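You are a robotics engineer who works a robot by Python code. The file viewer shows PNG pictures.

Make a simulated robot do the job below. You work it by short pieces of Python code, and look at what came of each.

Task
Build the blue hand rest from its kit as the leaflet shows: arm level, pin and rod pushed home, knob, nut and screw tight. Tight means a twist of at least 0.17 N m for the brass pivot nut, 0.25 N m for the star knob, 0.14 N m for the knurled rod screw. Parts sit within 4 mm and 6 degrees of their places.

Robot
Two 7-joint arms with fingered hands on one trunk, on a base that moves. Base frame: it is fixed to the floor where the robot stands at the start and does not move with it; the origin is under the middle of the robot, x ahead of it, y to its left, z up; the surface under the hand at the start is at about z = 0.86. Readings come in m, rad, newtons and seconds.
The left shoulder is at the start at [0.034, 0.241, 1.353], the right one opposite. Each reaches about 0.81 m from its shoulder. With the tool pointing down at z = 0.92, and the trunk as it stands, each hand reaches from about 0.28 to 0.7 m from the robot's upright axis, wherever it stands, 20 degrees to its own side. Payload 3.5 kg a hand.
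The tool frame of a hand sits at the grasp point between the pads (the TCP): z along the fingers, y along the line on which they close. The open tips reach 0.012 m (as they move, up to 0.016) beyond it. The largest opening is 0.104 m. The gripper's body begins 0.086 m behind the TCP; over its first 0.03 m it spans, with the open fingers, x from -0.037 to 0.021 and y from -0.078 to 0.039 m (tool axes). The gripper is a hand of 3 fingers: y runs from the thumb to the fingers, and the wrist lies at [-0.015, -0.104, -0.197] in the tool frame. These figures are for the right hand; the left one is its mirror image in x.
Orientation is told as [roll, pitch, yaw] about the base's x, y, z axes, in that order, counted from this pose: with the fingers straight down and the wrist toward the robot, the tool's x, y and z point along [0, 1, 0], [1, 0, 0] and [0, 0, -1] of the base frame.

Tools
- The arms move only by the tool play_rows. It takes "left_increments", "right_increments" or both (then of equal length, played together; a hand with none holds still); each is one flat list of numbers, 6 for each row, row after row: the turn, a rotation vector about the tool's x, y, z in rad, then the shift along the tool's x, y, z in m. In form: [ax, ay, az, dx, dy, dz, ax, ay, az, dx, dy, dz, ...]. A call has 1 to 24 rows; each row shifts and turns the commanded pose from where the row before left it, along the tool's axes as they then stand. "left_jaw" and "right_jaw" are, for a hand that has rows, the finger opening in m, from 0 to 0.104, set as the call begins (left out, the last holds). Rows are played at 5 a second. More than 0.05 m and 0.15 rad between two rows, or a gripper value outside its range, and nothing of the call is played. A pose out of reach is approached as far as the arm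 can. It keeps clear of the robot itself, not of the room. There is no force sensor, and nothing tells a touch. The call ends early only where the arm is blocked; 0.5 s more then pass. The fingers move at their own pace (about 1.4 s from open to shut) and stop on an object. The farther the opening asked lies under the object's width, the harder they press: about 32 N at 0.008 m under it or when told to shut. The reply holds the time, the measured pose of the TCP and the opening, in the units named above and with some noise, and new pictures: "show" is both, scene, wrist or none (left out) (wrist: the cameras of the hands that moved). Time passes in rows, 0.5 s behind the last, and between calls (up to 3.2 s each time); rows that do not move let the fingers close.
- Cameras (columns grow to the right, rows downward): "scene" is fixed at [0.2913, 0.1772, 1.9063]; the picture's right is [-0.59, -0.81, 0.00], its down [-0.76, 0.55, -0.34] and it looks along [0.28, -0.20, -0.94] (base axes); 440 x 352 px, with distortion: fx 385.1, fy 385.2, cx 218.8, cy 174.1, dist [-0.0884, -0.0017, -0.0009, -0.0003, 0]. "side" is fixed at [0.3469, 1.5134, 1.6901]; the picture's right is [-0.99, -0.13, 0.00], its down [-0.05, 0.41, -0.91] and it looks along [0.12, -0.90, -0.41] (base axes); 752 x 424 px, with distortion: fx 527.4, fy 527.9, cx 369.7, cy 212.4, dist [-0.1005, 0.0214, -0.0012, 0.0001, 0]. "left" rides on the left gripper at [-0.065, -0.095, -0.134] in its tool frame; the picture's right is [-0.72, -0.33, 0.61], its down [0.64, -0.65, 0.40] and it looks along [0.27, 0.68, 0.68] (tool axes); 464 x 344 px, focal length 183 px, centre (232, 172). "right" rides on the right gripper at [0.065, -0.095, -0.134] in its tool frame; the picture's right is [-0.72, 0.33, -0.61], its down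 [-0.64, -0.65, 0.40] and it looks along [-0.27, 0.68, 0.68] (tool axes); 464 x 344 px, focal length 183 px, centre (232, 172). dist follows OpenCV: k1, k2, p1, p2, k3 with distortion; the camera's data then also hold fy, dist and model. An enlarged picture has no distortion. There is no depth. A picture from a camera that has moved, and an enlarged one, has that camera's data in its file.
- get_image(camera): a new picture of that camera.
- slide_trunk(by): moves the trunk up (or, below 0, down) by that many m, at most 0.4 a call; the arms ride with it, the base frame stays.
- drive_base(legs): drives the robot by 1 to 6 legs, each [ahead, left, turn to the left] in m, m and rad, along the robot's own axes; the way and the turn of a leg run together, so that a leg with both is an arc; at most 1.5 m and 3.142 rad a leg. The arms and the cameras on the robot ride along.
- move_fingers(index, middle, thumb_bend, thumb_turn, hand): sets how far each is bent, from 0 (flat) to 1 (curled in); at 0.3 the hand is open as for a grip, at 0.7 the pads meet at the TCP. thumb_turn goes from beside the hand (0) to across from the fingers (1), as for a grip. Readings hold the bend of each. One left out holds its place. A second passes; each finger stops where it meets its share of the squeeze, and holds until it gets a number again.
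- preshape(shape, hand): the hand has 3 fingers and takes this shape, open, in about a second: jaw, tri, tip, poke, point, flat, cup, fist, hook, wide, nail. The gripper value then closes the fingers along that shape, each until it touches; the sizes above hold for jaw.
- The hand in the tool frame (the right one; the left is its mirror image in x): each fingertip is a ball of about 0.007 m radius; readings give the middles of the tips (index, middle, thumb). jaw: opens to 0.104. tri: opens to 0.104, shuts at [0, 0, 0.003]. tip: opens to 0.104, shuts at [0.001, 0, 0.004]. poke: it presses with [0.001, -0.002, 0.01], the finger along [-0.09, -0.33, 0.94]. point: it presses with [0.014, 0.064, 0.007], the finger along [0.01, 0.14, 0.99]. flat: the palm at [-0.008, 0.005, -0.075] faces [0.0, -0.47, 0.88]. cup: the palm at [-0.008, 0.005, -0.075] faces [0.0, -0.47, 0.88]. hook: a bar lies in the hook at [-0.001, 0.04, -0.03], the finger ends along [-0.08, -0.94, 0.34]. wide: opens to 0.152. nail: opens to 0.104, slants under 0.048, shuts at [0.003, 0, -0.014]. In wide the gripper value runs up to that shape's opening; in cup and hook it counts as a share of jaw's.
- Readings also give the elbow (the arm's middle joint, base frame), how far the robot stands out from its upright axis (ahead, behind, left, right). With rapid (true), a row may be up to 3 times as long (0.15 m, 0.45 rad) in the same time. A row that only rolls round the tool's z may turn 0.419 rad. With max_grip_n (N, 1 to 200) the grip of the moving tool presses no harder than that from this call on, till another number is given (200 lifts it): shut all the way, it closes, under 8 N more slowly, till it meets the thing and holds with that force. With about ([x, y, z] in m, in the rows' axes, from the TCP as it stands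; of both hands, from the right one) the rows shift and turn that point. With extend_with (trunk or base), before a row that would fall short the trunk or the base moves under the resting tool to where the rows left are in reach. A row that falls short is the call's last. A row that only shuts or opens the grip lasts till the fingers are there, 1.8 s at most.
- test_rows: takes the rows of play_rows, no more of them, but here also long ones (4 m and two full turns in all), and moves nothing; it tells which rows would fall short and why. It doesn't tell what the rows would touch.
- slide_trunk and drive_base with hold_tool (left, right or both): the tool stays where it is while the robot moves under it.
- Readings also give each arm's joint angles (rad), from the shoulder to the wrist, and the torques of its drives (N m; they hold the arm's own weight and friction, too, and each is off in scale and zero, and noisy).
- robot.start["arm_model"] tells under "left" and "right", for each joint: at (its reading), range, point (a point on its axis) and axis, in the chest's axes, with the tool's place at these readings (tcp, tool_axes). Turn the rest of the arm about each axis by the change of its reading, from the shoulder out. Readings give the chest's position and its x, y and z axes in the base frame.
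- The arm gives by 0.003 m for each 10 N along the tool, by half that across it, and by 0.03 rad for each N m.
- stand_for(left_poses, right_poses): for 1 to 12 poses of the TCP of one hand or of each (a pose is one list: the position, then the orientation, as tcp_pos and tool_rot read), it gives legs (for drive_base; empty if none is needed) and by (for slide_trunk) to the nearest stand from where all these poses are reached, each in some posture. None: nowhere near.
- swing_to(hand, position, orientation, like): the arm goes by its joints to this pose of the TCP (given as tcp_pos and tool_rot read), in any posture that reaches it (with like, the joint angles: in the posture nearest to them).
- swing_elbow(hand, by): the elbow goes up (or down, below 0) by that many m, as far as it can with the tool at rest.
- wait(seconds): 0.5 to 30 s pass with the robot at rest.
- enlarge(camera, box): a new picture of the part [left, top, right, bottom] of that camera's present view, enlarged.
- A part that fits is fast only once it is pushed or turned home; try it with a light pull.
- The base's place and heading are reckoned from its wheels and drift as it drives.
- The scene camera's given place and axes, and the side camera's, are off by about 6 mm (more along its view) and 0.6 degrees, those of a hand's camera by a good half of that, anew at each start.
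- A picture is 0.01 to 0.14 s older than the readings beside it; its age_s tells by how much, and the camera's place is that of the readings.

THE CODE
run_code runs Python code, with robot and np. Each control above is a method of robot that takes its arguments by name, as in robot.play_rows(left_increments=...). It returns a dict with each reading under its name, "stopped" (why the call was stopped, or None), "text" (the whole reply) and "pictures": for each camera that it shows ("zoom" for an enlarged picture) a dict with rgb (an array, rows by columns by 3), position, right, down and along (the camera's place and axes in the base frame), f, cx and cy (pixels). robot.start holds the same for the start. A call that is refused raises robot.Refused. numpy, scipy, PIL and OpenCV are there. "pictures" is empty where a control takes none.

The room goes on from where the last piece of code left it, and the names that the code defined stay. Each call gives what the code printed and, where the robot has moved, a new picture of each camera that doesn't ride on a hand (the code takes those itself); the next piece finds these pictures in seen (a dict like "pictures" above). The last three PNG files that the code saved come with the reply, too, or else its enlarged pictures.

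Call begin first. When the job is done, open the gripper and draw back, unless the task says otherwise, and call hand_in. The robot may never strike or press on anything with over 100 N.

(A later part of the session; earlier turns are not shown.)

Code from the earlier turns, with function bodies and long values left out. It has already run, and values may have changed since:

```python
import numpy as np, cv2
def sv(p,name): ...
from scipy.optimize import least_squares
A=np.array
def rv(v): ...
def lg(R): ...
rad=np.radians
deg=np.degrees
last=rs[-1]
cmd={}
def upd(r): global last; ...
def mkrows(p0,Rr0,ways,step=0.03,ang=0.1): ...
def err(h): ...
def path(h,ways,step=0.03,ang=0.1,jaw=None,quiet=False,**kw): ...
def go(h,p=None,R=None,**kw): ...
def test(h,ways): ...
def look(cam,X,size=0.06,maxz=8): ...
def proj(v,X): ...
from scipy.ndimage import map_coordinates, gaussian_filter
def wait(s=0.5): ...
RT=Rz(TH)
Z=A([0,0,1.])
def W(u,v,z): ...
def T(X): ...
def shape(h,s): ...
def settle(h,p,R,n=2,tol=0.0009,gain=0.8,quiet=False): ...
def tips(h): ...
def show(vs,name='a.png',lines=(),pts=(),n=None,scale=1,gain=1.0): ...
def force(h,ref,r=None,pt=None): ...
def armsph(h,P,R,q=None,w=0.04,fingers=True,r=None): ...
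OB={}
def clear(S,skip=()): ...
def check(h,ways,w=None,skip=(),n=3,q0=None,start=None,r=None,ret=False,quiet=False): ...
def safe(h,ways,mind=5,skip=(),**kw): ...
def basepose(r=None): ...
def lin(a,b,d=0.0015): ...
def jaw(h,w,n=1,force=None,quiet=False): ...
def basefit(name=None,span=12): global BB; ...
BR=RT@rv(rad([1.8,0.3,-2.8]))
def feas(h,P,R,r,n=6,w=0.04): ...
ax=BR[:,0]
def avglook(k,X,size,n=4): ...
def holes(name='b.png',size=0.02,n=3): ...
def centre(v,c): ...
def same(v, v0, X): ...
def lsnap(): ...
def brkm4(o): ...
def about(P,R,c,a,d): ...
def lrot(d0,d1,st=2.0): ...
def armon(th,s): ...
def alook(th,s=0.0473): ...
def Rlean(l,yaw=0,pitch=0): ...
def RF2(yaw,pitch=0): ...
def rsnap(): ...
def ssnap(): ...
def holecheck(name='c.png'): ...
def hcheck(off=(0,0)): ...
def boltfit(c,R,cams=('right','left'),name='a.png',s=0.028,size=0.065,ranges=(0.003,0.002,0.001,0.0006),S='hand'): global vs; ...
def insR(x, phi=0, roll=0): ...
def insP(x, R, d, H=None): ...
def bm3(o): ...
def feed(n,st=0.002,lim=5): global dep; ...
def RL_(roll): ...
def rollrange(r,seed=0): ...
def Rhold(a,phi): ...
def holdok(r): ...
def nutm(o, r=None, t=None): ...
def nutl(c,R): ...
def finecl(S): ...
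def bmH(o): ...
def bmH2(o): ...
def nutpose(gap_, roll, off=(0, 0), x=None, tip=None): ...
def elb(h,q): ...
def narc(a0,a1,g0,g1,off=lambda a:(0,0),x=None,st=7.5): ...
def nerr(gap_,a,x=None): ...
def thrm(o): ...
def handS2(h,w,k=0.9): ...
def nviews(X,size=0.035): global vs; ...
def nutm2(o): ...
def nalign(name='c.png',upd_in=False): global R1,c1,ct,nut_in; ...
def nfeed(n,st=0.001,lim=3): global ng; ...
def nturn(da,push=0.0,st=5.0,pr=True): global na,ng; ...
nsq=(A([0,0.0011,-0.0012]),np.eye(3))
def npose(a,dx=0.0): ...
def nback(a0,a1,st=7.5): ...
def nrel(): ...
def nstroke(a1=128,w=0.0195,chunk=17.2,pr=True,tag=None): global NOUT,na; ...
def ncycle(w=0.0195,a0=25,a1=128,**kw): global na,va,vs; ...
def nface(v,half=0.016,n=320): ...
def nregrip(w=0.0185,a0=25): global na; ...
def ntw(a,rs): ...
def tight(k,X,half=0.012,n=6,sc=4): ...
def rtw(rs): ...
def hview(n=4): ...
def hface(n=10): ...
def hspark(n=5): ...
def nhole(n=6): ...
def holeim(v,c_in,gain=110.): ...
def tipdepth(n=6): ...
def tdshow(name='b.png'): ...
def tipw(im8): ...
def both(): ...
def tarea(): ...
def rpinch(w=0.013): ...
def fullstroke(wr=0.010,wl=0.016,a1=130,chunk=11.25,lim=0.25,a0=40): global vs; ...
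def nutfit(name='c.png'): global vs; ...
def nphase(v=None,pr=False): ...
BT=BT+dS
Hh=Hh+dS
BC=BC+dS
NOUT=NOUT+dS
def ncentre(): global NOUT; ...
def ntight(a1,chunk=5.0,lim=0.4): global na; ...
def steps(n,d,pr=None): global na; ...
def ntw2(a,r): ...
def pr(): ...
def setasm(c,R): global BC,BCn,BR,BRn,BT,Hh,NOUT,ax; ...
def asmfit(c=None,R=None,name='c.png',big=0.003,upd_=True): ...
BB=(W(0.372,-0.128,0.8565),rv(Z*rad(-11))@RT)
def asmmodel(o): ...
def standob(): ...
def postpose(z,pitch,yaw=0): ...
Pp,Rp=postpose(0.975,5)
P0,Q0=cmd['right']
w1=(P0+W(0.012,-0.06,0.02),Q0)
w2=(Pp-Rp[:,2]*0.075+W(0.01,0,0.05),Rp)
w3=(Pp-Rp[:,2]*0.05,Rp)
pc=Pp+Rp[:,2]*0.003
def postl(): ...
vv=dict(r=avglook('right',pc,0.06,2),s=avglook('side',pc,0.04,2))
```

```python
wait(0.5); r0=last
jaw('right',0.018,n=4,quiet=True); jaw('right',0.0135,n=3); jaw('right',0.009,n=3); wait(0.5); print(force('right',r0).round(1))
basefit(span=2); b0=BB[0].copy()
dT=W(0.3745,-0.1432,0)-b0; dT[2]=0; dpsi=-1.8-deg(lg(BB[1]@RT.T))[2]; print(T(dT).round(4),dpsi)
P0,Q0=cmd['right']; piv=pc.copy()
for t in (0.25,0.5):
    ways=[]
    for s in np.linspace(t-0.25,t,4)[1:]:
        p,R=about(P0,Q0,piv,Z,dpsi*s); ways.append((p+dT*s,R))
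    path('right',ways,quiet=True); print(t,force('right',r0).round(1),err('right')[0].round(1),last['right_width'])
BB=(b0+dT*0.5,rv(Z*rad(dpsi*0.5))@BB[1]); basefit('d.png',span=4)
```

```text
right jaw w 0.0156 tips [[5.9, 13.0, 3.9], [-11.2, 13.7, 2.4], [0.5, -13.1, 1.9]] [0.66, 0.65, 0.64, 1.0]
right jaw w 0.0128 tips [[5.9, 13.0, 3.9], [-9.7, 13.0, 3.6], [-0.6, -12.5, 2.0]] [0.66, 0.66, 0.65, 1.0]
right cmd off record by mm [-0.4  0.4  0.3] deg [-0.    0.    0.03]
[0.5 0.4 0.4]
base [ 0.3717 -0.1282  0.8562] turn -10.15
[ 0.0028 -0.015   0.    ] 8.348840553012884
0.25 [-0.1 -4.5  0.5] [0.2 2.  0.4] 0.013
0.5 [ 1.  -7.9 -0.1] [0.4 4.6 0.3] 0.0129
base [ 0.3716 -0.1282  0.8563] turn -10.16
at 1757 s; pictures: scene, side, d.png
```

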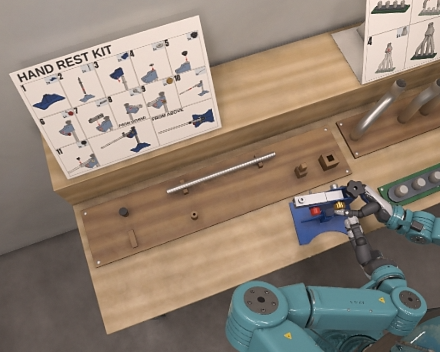

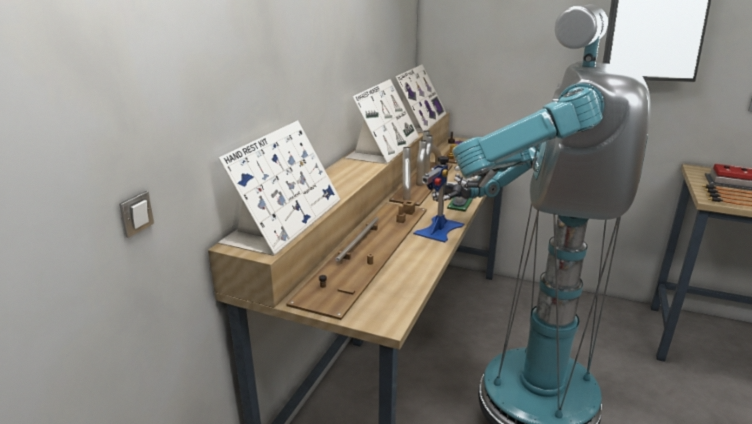

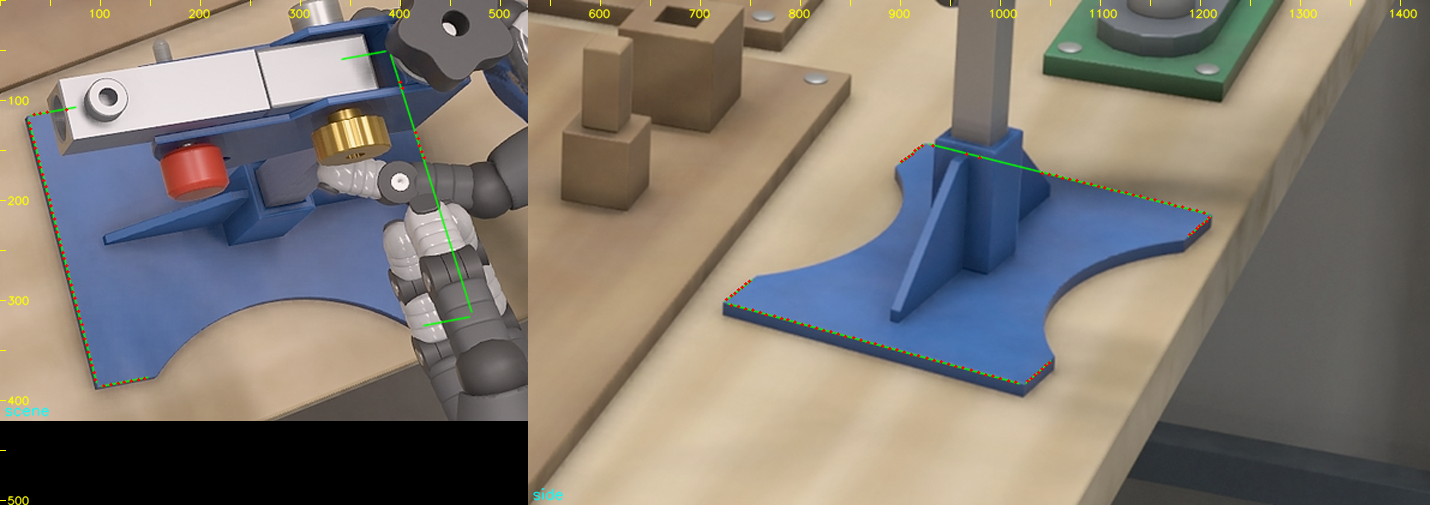

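```python
def dragto(t0,t1,up=0.0):
    ways=[]
    for s in np.linspace(t0,t1,4)[1:]:
        p,R=about(P0,Q0,piv,Z,dpsi*s); ways.append((p+dT*s+Z*up,R))
    rows,poses=mkrows(*cmd['right'],ways,0.03,0.1); r=upd(robot.play_rows(right_increments=[float(x) for r in rows for x in r])); cmd['right']=poses[-1]
    print(t1,force('right',r0).round(1),err('right')[0].round(1),err('right')[1].round(1),last['right_width'])
dragto(0.5,0.65); dragto(0.65,0.8)
basefit('d.png',span=4)
vv=dict(r=avglook('right',pc,0.06,2),s=avglook('side',pc,0.04,2)); show(vv,'a.png',scale=1.5)
```

```text
0.65 [-0.1 -8.7  1.4] [-0.6  4.7  0.8] [ 0.3  0.  -0.3] 0.013
0.8 [ 0.8 -8.4  2.5] [-0.2  4.3  0. ] [ 0.  -0.1  0. ] 0.0129
base [ 0.37   -0.132   0.8567] turn -9.92
at 1758 s; pictures: scene, side, d.png, a.png
```

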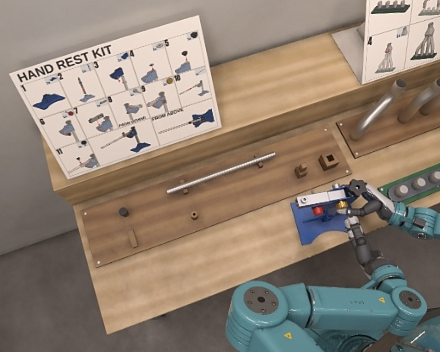

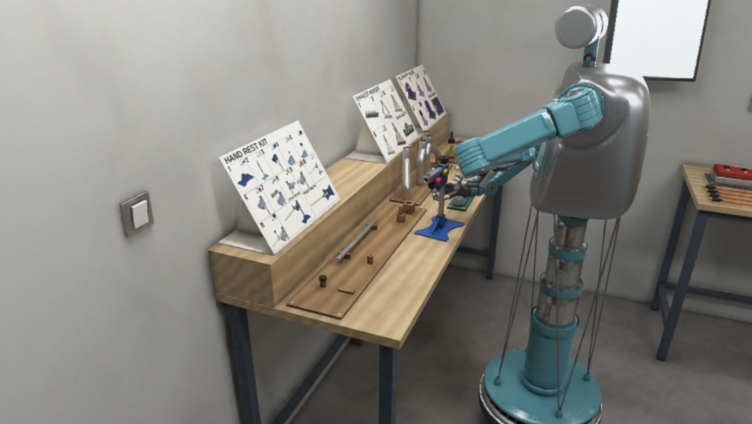

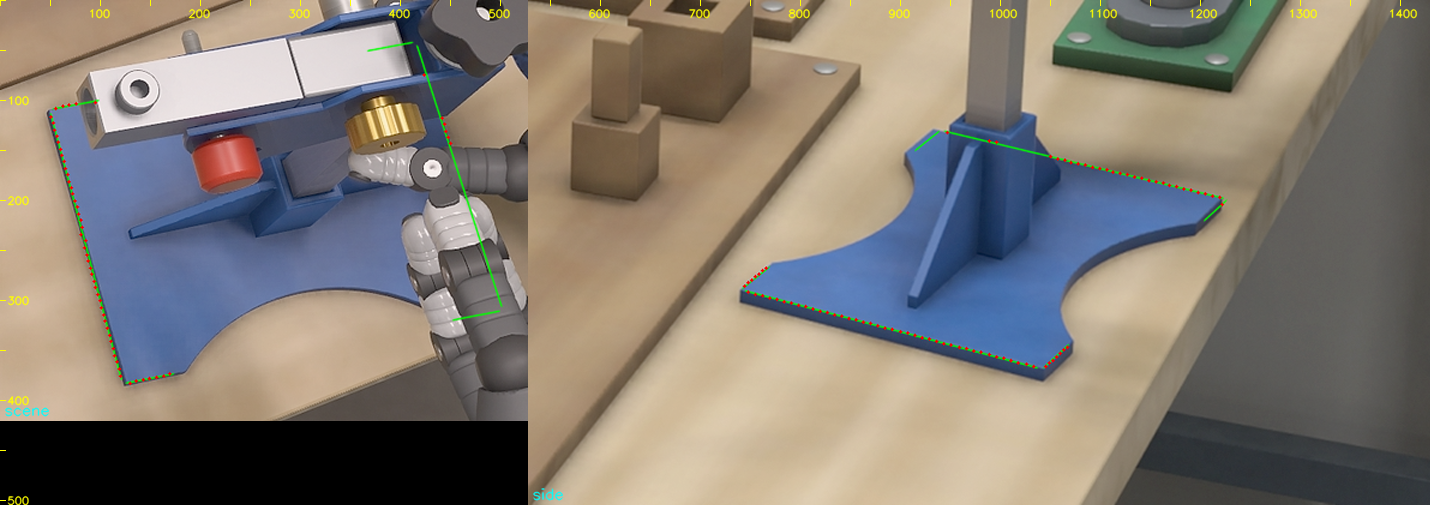

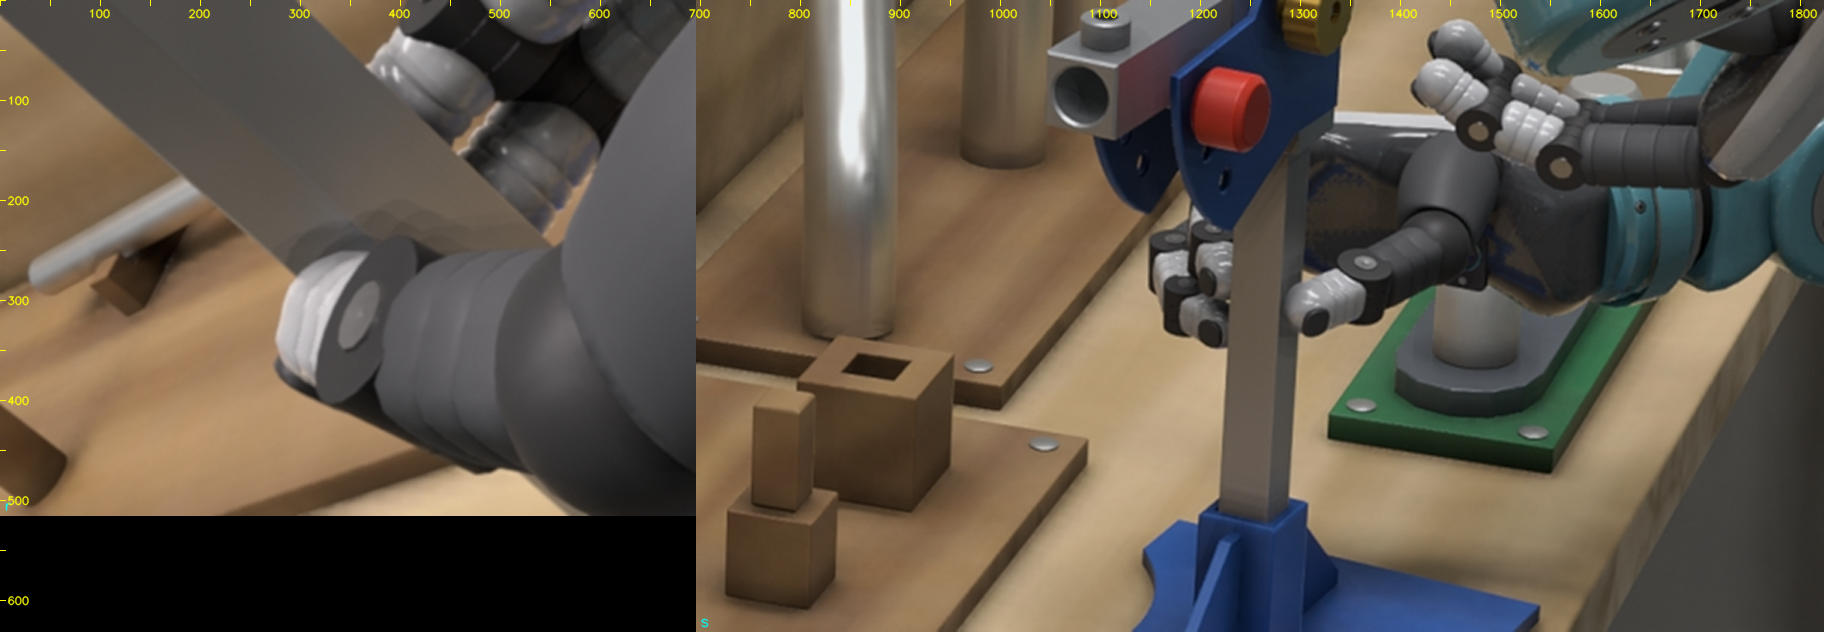

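```python
def rawgo(h,ways,step=0.03,ang=0.1):
    rows,poses=mkrows(*cmd[h],ways,step,ang); upd(robot.play_rows(**{h+'_increments':[float(x) for r in rows for x in r]})); cmd[h]=poses[-1]
P1,Q1=cmd['right']; pv=P1+Q1[:,2]*0.003
rawgo('right',[about(P1,Q1,pv,Z,-dpsi*0.8)],ang=0.03); print(force('right',r0).round(1))
for i in range(3):
    basefit(span=2); d=W(0.3755,-0.1432,0)-BB[0]; d[2]=0; print('to go',T(d).round(4))
    if np.linalg.norm(d)<0.0015: break
    d=d*min(1,0.008/np.linalg.norm(d))
    rawgo('right',[(cmd['right'][0]+d,cmd['right'][1])],step=0.002); print(force('right',r0).round(1),err('right')[0].round(1),last['right_width'])
basefit('d.png',span=2)
```

```text
[ 1.1 -5.8  0.5]
base [ 0.37   -0.132   0.8567] turn -9.87
to go [ 0.0055 -0.0112  0.    ]
[ 2.1 -8.2  1. ] [-2.5  4.5  0.5] 0.0128
base [ 0.3735 -0.1402  0.8563] turn -8.17
to go [ 0.002 -0.003  0.   ]
[ 3.  -7.5  2. ] [-1.9  2.4  0.5] 0.0124
base [ 0.3754 -0.1439  0.8563] turn -7.63
to go [0.0001 0.0007 0.    ]
base [ 0.3754 -0.1439  0.8563] turn -7.61
at 1761 s; pictures: scene, side, d.png
```

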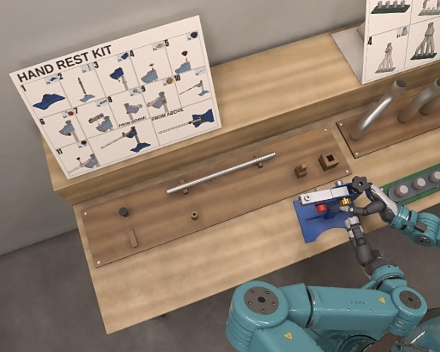

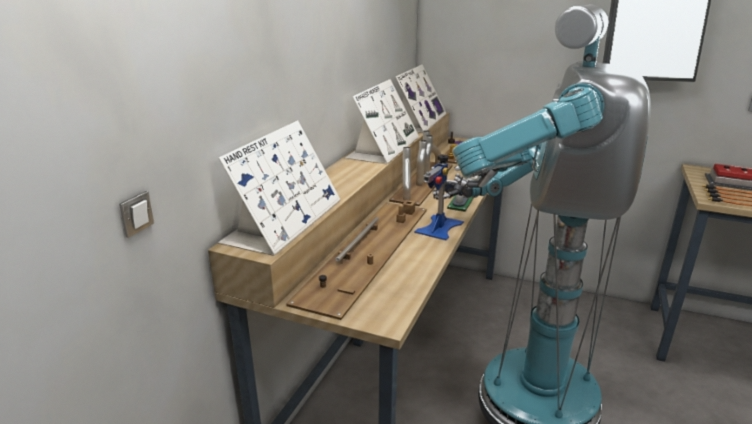

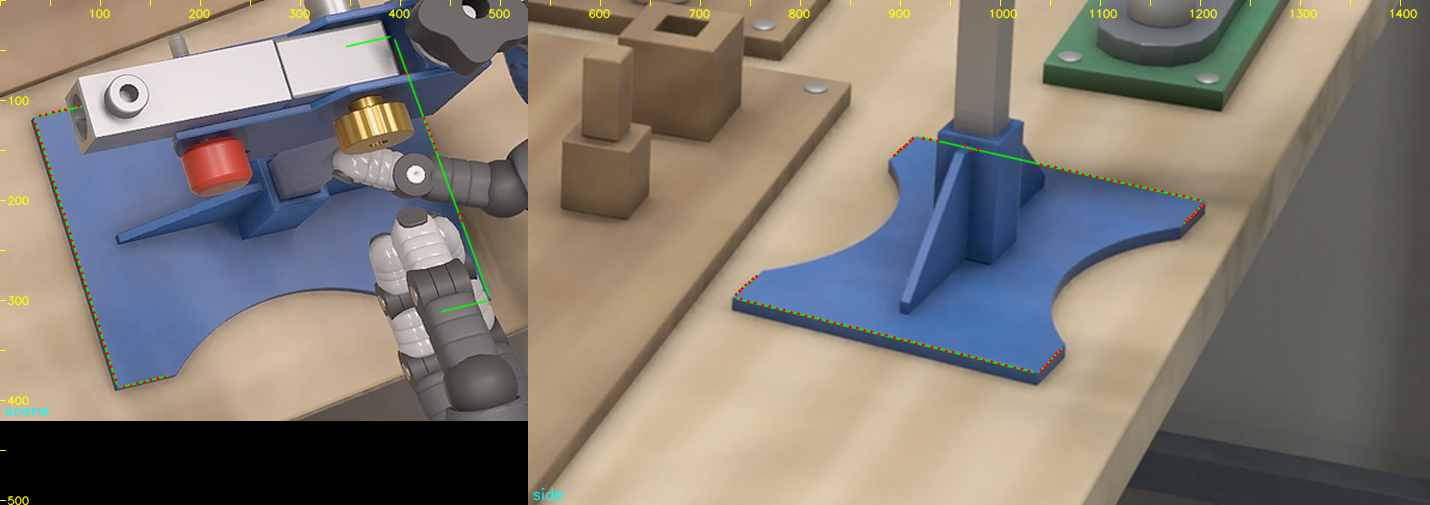

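```python
rawgo('right',[(cmd['right'][0]+W(-0.0012,0.004,0),cmd['right'][1])],step=0.002); print(force('right',r0).round(1))
jaw('right',0.026,n=4,quiet=True); wait(0.5)
R_=rv(Z*rad(2.3))@BR; asmfit(W(0.3752,-0.1432,1.096),R_,big=0.003); asmfit(big=0.0015); standob()
Pp,Rp=postpose(0.98,5); pc=Pp+Rp[:,2]*0.003; go('right',Pp,Rp,step=0.003,quiet=True); settle('right',Pp,Rp)
wait(0.5); refR=last
jaw('right',0.018,n=3,quiet=True); jaw('right',0.0135,n=3,quiet=True); jaw('right',0.009,n=3); wait(0.5); print(force('right',refR).round(1))
asmfit(big=0.0015)
```

```text
[ 2.5 -3.3 -0. ]
BC [ 0.3755 -0.1419  1.0963] rot [ 1.1  -0.43 -9.21]
BC [ 0.3756 -0.1419  1.0962] rot [ 1.22 -0.48 -9.11]
right at [ 0.3747 -0.1469  0.9803] off mm [-0.3 -1.   0.1] deg [0.19 0.37 0.34] q [ 0.35  0.44 -1.05  1.31  0.63  0.37  1.46]
right jaw w 0.0129 tips [[5.3, 12.5, 3.9], [-10.5, 12.8, 3.4], [-0.5, -13.1, 2.2]] [0.67, 0.66, 0.65, 1.0]
[ 0.9  1.4 -0.7]
BC [ 0.3753 -0.1416  1.096 ] rot [ 1.19 -0.73 -8.96]
at 1773 s; pictures: scene, side, c.png
```

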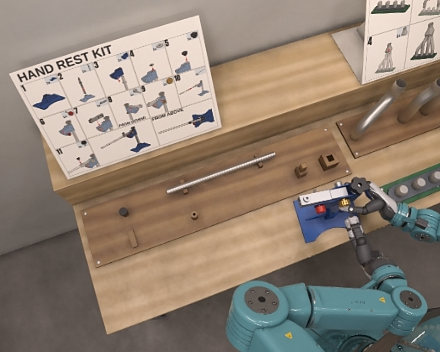

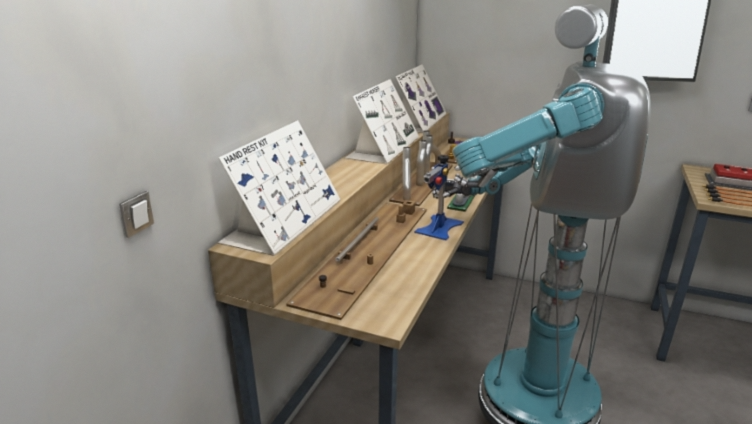

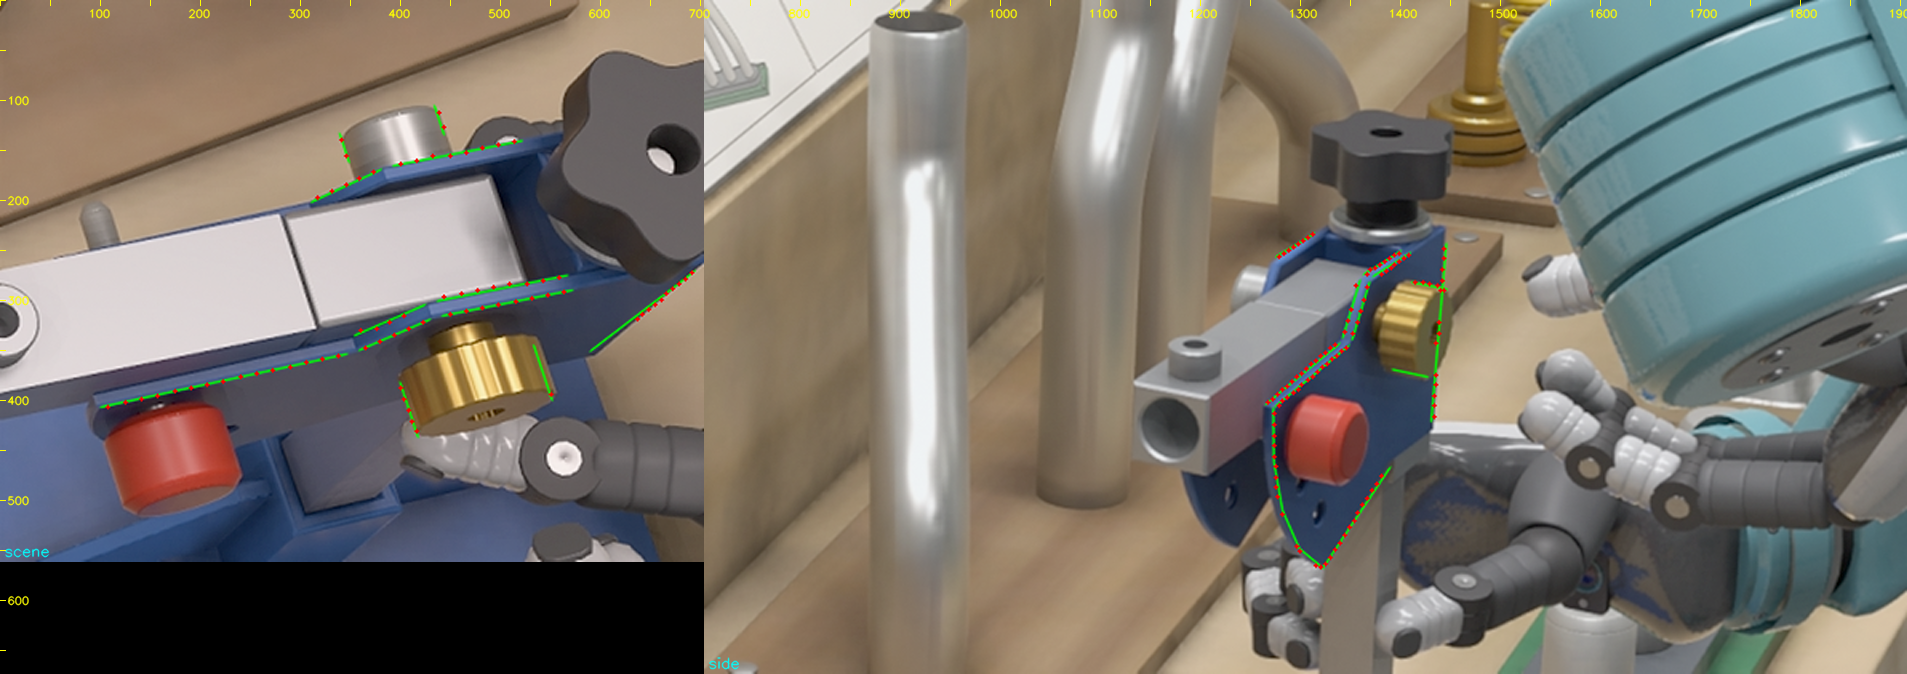

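```python
jaw('left',0.032,n=3,quiet=True)
safe('left',[npose(60,-0.025)],mind=3,step=0.01,ang=0.08); settle('left',*npose(60,-0.025),quiet=True)
safe('left',[npose(60,-0.008)],mind=0,step=0.006,skip=('nuton',)); na=60
settle('left',*npose(60,-0.008),quiet=True); path('left',[npose(60)],step=0.003,quiet=True); settle('left',*npose(60))
print(nphase()); ncentre(); print(nphase())
def nphase2(v=None):
    v=v or look('left',NOUT+ax*0.005,0.04); P,Q=v['tool']; c=P+Q@(nsq[0]+A([0,0,0.0105]))
    g=np.linspace(-0.018,0.018,360); X=c+g[None,:,None]*Q[:,0]+g[:,None,None]*Q[:,1]
    uv=proj(v,X.reshape(-1,3)).reshape(360,360,2).astype(np.float32); im=cv2.remap(v['rgb'],uv[...,0],uv[...,1],cv2.INTER_CUBIC).astype(np.float32)
    m=gaussian_filter((im[...,0]-im[...,2])/(im[...,0]+im[...,2]+25),0.8)
    th=rad(np.arange(152,232,0.5)); rr=np.arange(85,160,0.25)
    S=cv2.remap(m,(179.5+rr[None]*np.cos(th)[:,None]).astype(np.float32),(179.5+rr[None]*np.sin(th)[:,None]).astype(np.float32),cv2.INTER_LINEAR)
    r=A([rr[np.argmax(s<0.1)] for s in S]); X=np.c_[r*np.cos(th),r*np.sin(th)]
    c=least_squares(lambda c:np.r_[np.linalg.norm(X-c,axis=1)-123.0,c*0.05],[0,0],loss='soft_l1',f_scale=3).x
    t2=np.arctan2(*(X-c).T[::-1]); r2=np.linalg.norm(X-c,axis=1); M=np.c_[np.ones_like(t2),np.cos(t2),np.sin(t2),np.cos(18*t2),np.sin(18*t2)]; k=np.linalg.lstsq(M,r2,rcond=None)[0]
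    nphase2.im=im.clip(0,255).astype(np.uint8)
    return round(float(deg(np.arctan2(k[4],k[3]))/18%20),1),round(float(np.hypot(k[3],k[4])),1),(c*0.1).round(1)
print([nphase2() for i in range(3)]); sv(nphase2.im,'d.png')
vs=nviews(BT); show(vs,'a.png',scale=1.5)
```

```text
clear [(12, ('fingers', 'nuton'), '2/2'), (23, ('fingers', 'brk'), '2/2'), (26, ('fingers', 'knobtop'), '2/2')] ik err 0.0 q [ 1.17  0.53 -1.98  2.26 -0.2  -1.29 -0.88]
left t 1774.6 p [ 0.2874 -0.1862  1.083 ] rpy [  90.9   60.3 -113.2] err mm [-0.7 -2.2  1. ] deg [0.24 0.11 0.13] w 0.0324 q [ 1.17  0.53 -1.98  2.26 -0.19 -1.29 -0.89]
clear [(6, ('fingers', 'brk'), '1/1'), (14, ('fingers', 'armtop'), '1/1'), (15, ('fingers', 'nose'), '1/1')] ik err 0.0 q [ 1.19  0.53 -1.96  2.21 -0.16 -1.24 -0.89]
left t 1776.7 p [ 0.3043 -0.1905  1.0826] rpy [  90.9   60.  -113.2] err mm [0.6 0.3 0.4] deg [-0.03  0.2   0.03] w 0.0324 q [ 1.2   0.53 -1.97  2.21 -0.17 -1.23 -0.87]
left at [ 0.3499 -0.1073  1.0808] off mm [-0.9 -0.7 -1.5] deg [-0.06  0.11 -0.24] q [ 1.2   0.52 -1.97  2.18 -0.15 -1.2  -0.87]
(14.0, 2.7, array([ 0.4, -0.5]), 1.0)
centre [ 0.4 -0.5] NOUT [-3.8 -1.3 -1.6]
(14.0, 2.6, array([ 0.2, -0.5]), 1.0)
[(12.6, 2.2, array([ 0.7, -0.5])), (12.6, 2.2, array([ 0.7, -0.5])), (12.6, 2.2, array([ 0.7, -0.5]))]
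at 1779 s; pictures: scene, side, d.png, a.png
```

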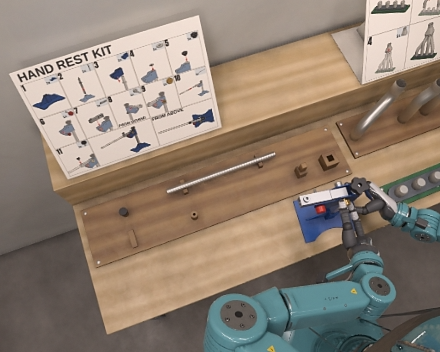

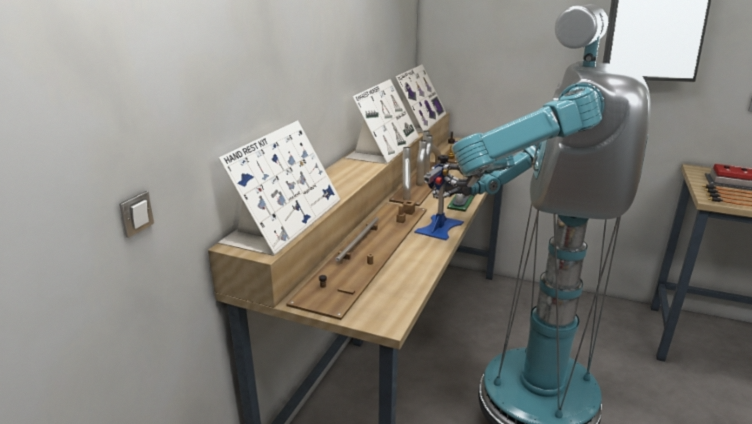

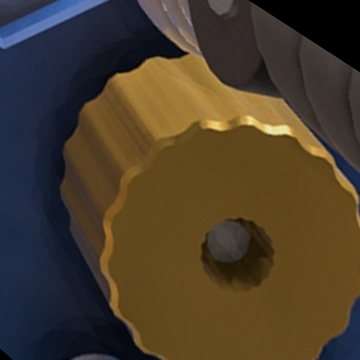

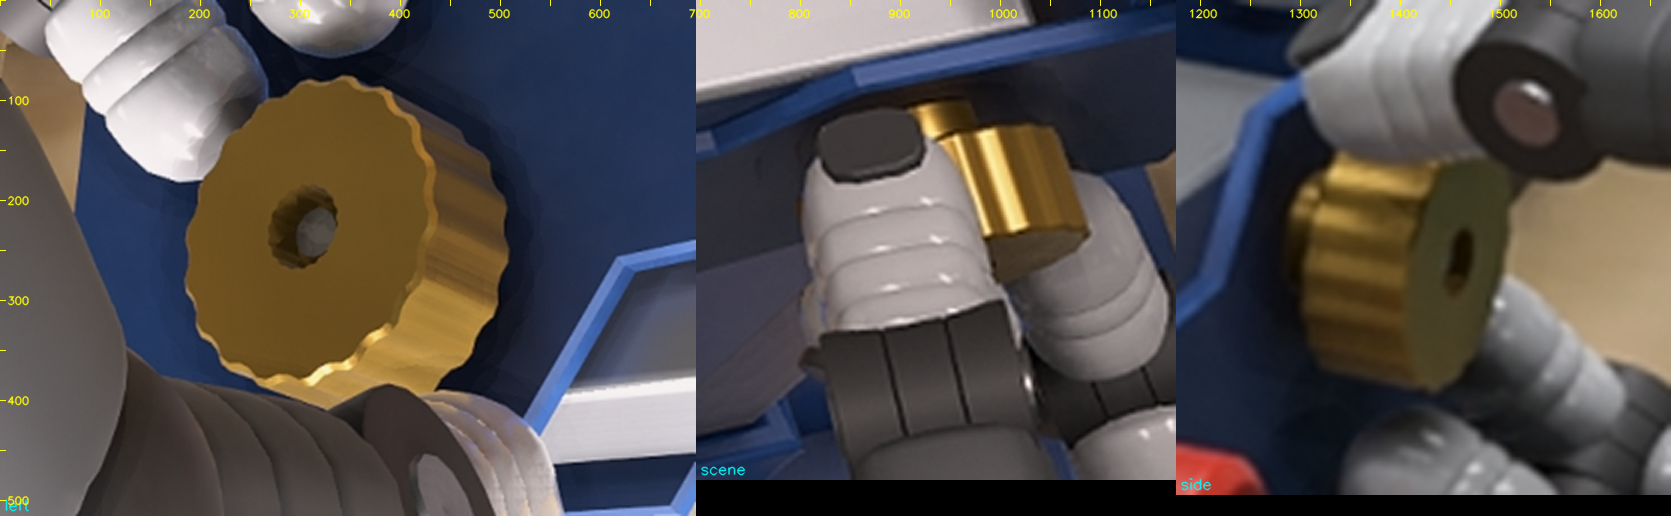

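```python
steps(2,-2.0); steps(2,2.0)
dry=steps(10,1.5)
Dt=A([A(r['left_joint torques']) for a,r in dry]); Da=A([a for a,r in dry]); PD=np.polyfit(Da,Dt,1); print(np.std(Dt-A([np.polyval(PD,a) for a in Da]),0).round(2))
dryb=steps(12,-1.5); Db=A([A(r['left_joint torques']) for a,r in dryb]); PDb=np.polyfit([a for a,r in dryb],Db,1); print('hysteresis',(np.polyval(PD,66)-np.polyval(PDb,66)).round(2))
steps(2,1.5); print(na,nphase(),nphase2(),nrel().round(1))
def pr():
    tw=ntw2(na,last); f=force('right',refR)
    print(round(na,1),last['left_width'],(A(last['left_fingertips'])[:,:2]*1000).round(0).tolist(),'F',tw[0],'M',tw[1],tw[2],'ph',nphase2(),'R',f.round(1))
    return np.linalg.norm(tw[0])>9 or np.linalg.norm(f)>10
for w in (0.020,0.017,0.014): jaw('left',w,n=3,quiet=True); wait(0.5); pr()
st1=steps(8,1.5,pr)
vs=nviews(BT); show(vs,'a.png',scale=1.5)
```

```text
[0.36 0.29 0.24 0.25 0.05 0.08 0.02]
hysteresis [ 0.27 -0.27 -0.11 -0.13  0.08 -0.08 -0.03]
60.0 (13.9, 2.5, array([-0.1,  1.1]), 1.0) (12.7, 2.8, array([0.3, 0.9])) [-1.   2.1  0.4]
60.0 0.0232 [[-8.0, 19.0], [9.0, 19.0], [-0.0, -16.0]] F [-0.8 -1.4  1.1] M [-0.    0.04 -0.05] -0.01 ph (13.0, 2.8, array([0.8, 0.7])) R [-0.4  0.3  0.1]
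60.0 0.021 [[-9.0, 17.0], [9.0, 19.0], [1.0, -14.0]] F [-0.9 -2.1 -0.4] M [ 0.03 -0.01  0.01] -0.01 ph (13.1, 2.8, array([0.9, 0.8])) R [-0.3  0.1  0.5]
60.0 0.0198 [[-8.0, 15.0], [9.0, 17.0], [-0.0, -14.0]] F [-0.8 -1.2  0.6] M [ 0.05  0.   -0.01] -0.03 ph (13.1, 2.7, array([0.9, 0.7])) R [-0.2  0.   0.3]
61.5 0.0198 [[-8.0, 15.0], [9.0, 17.0], [-0.0, -14.0]] F [-1.  -0.1  1.6] M [ 0.02 -0.    0.06] 0.03 ph (11.8, 2.9, array([0.8, 0.7])) R [-0.3  0.1  0.4]
63.0 0.0199 [[-8.0, 18.0], [9.0, 17.0], [-0.0, -14.0]] F [-0.5 -2.   0.1] M [0.08 0.01 0.02] 0.03 ph (10.2, 3.1, array([0.5, 0.7])) R [ 0.  -0.   0.2]
64.5 0.0198 [[-9.0, 16.0], [9.0, 17.0], [-0.0, -14.0]] F [-0.3 -1.7 -1.7] M [-0.01 -0.03  0.06] 0.02 ph (9.0, 2.9, array([0.3, 0.4])) R [0.6 0.2 0.3]
66.0 0.0177 [[-10.0, 16.0], [9.0, 17.0], [-0.0, -14.0]] F [-2.6 -2.7 -1.6] M [0.04 0.04 0.05] -0.01 ph (7.7, 3.0, array([0.1, 0.4])) R [ 0.1 -0.2  0.4]
67.5 0.0182 [[-7.0, 17.0], [9.0, 17.0], [-0.0, -14.0]] F [-1.8 -1.9  1.3] M [ 0.04 -0.05  0.05] -0.02 ph (6.2, 3.0, array([-0. ,  0.5])) R [ 0.1 -1.2  0.5]
69.0 0.0182 [[-7.0, 17.0], [9.0, 17.0], [-0.0, -14.0]] F [-2.5 -1.8  1.1] M [ 0.04 -0.02  0.16] 0.06 ph (4.0, 2.5, array([0. , 0.3])) R [ 0.6 -0.3  0.3]
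70.5 0.0182 [[-7.0, 17.0], [9.0, 17.0], [-0.0, -14.0]] F [-2.5 -1.1  1.8] M [ 0.04 -0.04  0.17] 0.07 ph (2.7, 2.6, array([-0.1,  0.2])) R [ 0.6 -0.1  0.1]
72.0 0.0182 [[-7.0, 17.0], [9.0, 17.0], [-1.0, -15.0]] F [-2.3 -1.2  1.1] M [ 0.02 -0.05  0.16] 0.05 ph (3.1, 2.9, array([-0.2,  0.1])) R [ 0.  -0.3  0.4]
at 1804 s; pictures: scene, side, a.png
```

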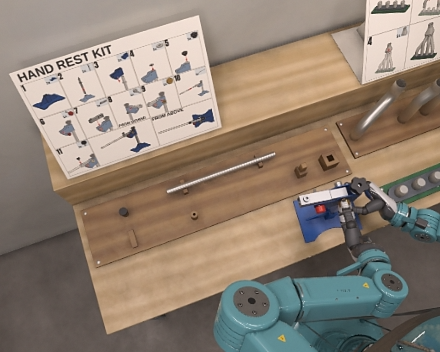

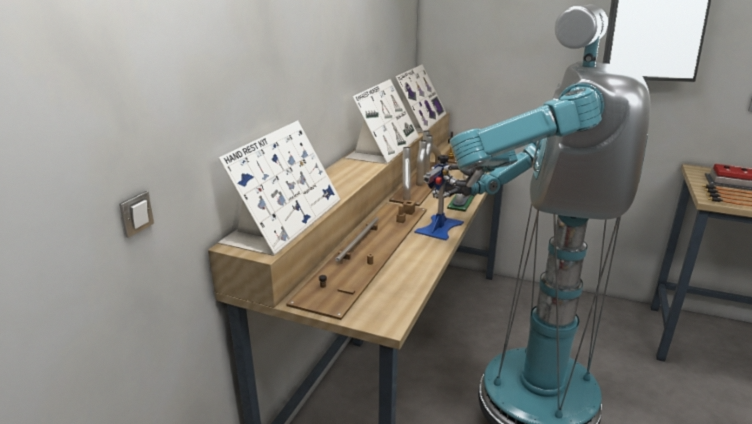

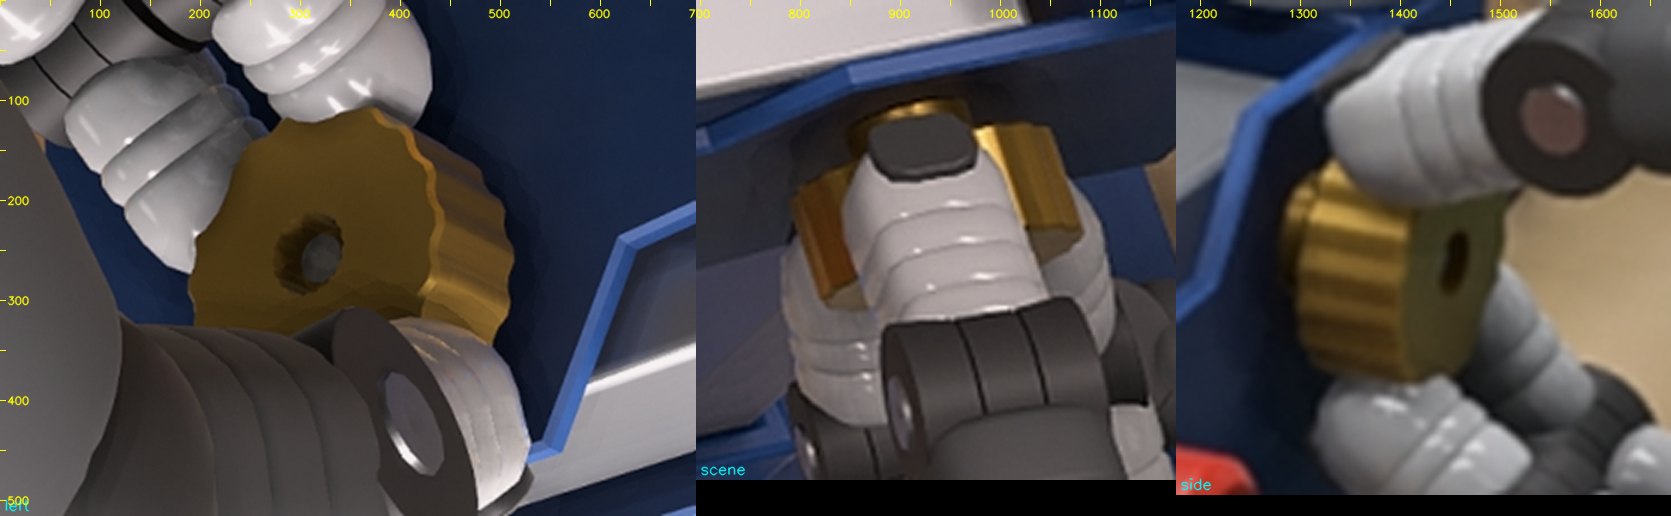

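```python
def headim(n=6):
    v=avglook('scene',Hh+ax*0.007,0.02,n); uv=proj(v,Hh+ax*0.007); h=int(0.012*v['f']/np.linalg.norm(Hh-v['o'])); x0,y0=int(uv[0])-h,int(uv[1])-h
    return cv2.resize(v['rgb'][y0:y0+2*h,x0:x0+2*h],(500,500),interpolation=cv2.INTER_CUBIC)
hi0=headim()
st2=steps(10,1.5,pr)
hi1=headim(); sv(np.concatenate([hi0,hi1],1),'b.png')
vs=nviews(BT); show(vs,'a.png',scale=1.5)
```

```text
73.5 0.0186 [[-9.0, 18.0], [9.0, 17.0], [-1.0, -15.0]] F [-1.8 -0.8 -0. ] M [ 0.02 -0.02  0.19] 0.1 ph (18.5, 1.3, array([-0.2, -0.2])) R [ 0.3 -0.5  0.2]
75.0 0.018 [[-8.0, 17.0], [9.0, 17.0], [-1.0, -15.0]] F [-2.4  0.6  1.5] M [ 0.02 -0.03  0.21] 0.09 ph (0.6, 2.4, array([-0.2,  0. ])) R [ 0.5 -0.1  0.2]
76.5 0.0178 [[-8.0, 17.0], [9.0, 17.0], [-1.0, -15.0]] F [-2.5 -2.9 -0. ] M [ 0.03 -0.05  0.15] 0.05 ph (0.9, 2.7, array([-0.3,  0.2])) R [-0.5 -1.5  0.6]
78.0 0.0182 [[-8.0, 16.0], [9.0, 17.0], [-0.0, -16.0]] F [-2.7 -1.3  1.6] M [ 0.03 -0.06  0.16] 0.03 ph (3.4, 2.8, array([-0.1,  0.1])) R [-0.8 -1.4  0.7]
79.5 0.0182 [[-9.0, 16.0], [9.0, 17.0], [-0.0, -16.0]] F [-2.7 -0.8  1.2] M [ 0.05 -0.05  0.19] 0.05 ph (3.2, 2.7, array([-0. ,  0.3])) R [-0.8 -1.6  0.7]
81.0 0.0182 [[-9.0, 16.0], [9.0, 17.0], [-0.0, -16.0]] F [-1.4  0.   1.6] M [ 0.03 -0.03  0.22] 0.15 ph (2.7, 2.8, array([-0.2,  0.2])) R [-0.9 -1.2  0.5]
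82.5 0.0181 [[-9.0, 16.0], [9.0, 17.0], [-0.0, -16.0]] F [-1.3 -1.4  1.5] M [ 0.02 -0.    0.18] 0.16 ph (2.6, 2.7, array([-0.3,  0.3])) R [-0.  -0.4  0.1]
84.0 0.0181 [[-9.0, 16.0], [9.0, 17.0], [-0.0, -16.0]] F [-1.3 -1.   1.3] M [ 0.03 -0.03  0.23] 0.18 ph (2.2, 2.7, array([-0.2,  0.3])) R [0.1 0.1 0.1]
85.5 0.0176 [[-9.0, 16.0], [9.0, 17.0], [-0.0, -16.0]] F [-1.1 -3.9 -1. ] M [ 0.04 -0.04  0.2 ] 0.17 ph (1.9, 2.7, array([-0.3,  0.3])) R [ 0.6  0.4 -0.2]
87.0 0.0181 [[-10.0, 16.0], [9.0, 17.0], [-0.0, -16.0]] F [-0.9 -2.7 -1.4] M [ 0.07 -0.04  0.12] 0.08 ph (1.1, 2.7, array([-0.6,  0.5])) R [-0.4 -0.9  0.2]
at 1809 s; pictures: scene, side, b.png, a.png
```

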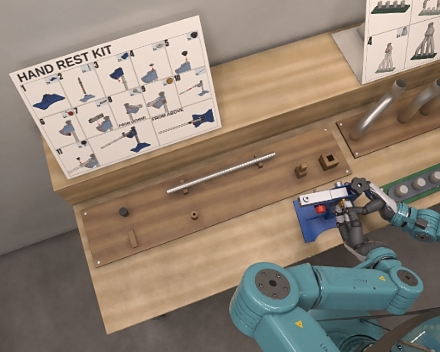

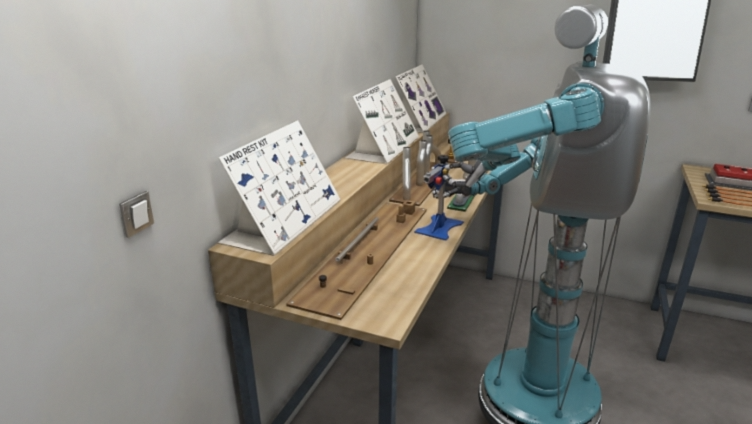

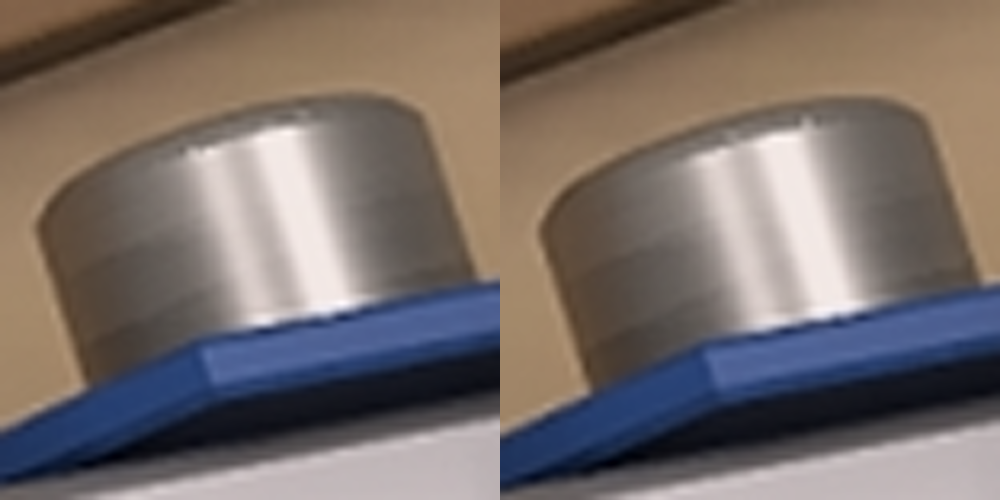

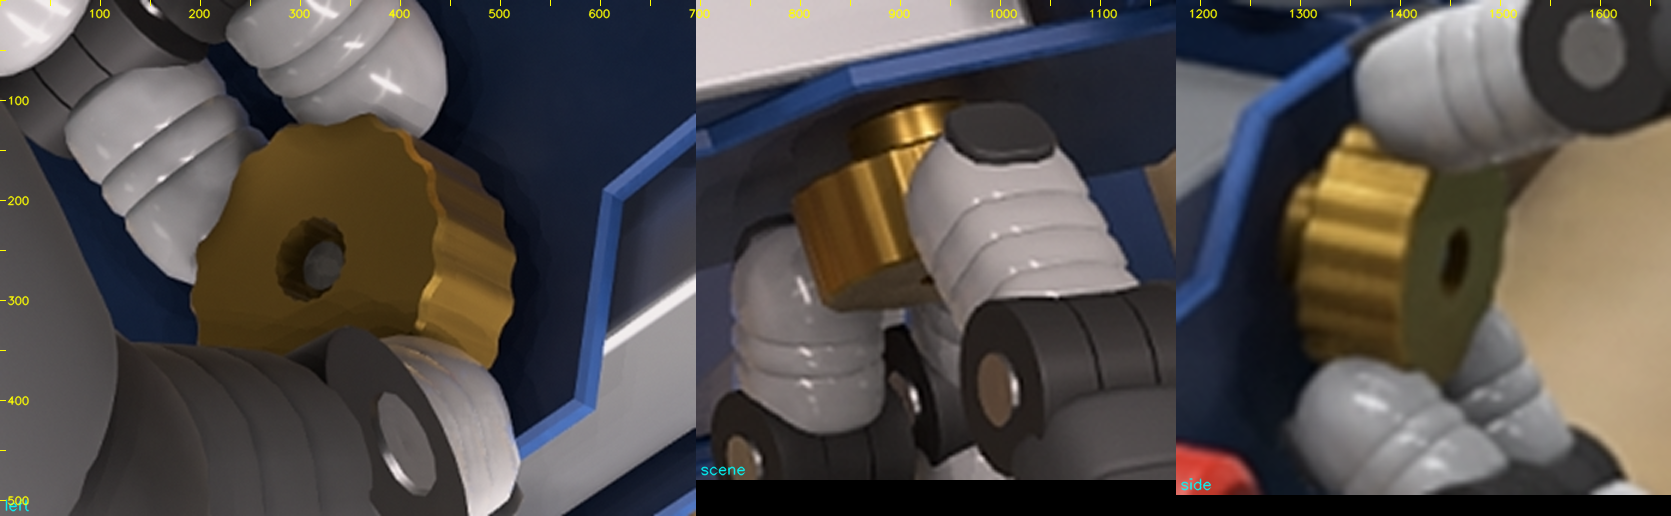

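```python
st3=steps(10,3.0,pr)
hi2=headim(); sv(np.concatenate([hi0,hi1,hi2],1),'b.png')
vs=nviews(BT); show(vs,'a.png',scale=1.5)
```

```text
90.0 0.0191 [[-10.0, 16.0], [9.0, 17.0], [0.0, -14.0]] F [-1.5 -2.1 -2.4] M [0.03 0.01 0.09] 0.05 ph (0.7, 2.8, array([-0.5,  0.6])) R [ 0.4 -0.4  0.1]
93.0 0.0191 [[-10.0, 16.0], [9.0, 17.0], [0.0, -14.0]] F [-1.  -2.6 -0.5] M [ 0.   -0.05  0.18] 0.14 ph (0.3, 2.8, array([-0.5,  0.7])) R [ 0.9  0.  -0.1]
96.0 0.0191 [[-10.0, 16.0], [9.0, 17.0], [0.0, -14.0]] F [-0.9 -0.6  0.4] M [ 0.01 -0.06  0.22] 0.16 ph (20.0, 2.8, array([-0.5,  0.7])) R [ 1.   0.3 -0.1]
99.0 0.019 [[-10.0, 16.0], [9.0, 17.0], [0.0, -14.0]] F [-1.7 -0.5 -1. ] M [-0.05 -0.01  0.15] 0.07 ph (19.4, 2.8, array([-0.4,  0.5])) R [-0.2 -0.6  0.5]
102.0 0.0183 [[-9.0, 16.0], [9.0, 17.0], [-0.0, -15.0]] F [ 0.2 -0.9 -1.3] M [ 0.   -0.03  0.09] 0.08 ph (16.5, 2.9, array([ 0.4, -0.1])) R [-0.3  0.   0.4]
105.0 0.0182 [[-9.0, 16.0], [9.0, 17.0], [1.0, -14.0]] F [ 0.8 -0.7 -0.9] M [-0.05  0.01  0.09] 0.14 ph (13.3, 2.7, array([ 0.7, -0.2])) R [-0.5  0.6  0.5]
108.0 0.019 [[-8.0, 16.0], [8.0, 17.0], [0.0, -14.0]] F [ 0.8 -0.6 -1.4] M [-0.02 -0.07  0.04] 0.02 ph (10.0, 2.6, array([ 0.4, -0.1])) R [1.  1.8 0. ]
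111.0 0.0187 [[-10.0, 17.0], [9.0, 18.0], [3.0, -16.0]] F [ 0.  -0.9 -1.6] M [-0.03 -0.08  0.02] -0.03 ph (6.9, 2.5, array([-0.3,  0.2])) R [0.7 0.5 0.2]
114.0 0.0186 [[-9.0, 17.0], [9.0, 16.0], [1.0, -14.0]] F [-1.2 -1.9 -1.2] M [-0.02 -0.03  0.09] 0.04 ph (4.3, 2.5, array([-0.8,  0.5])) R [ 0.9  0.9 -0.2]
117.0 0.0182 [[-8.0, 17.0], [9.0, 16.0], [0.0, -15.0]] F [-0.8 -1.4 -1.4] M [ 0.   -0.03 -0.  ] -0.04 ph (1.9, 2.5, array([-1.4,  0.3])) R [0.7 1.2 0. ]
at 1816 s; pictures: scene, side, b.png, a.png
```

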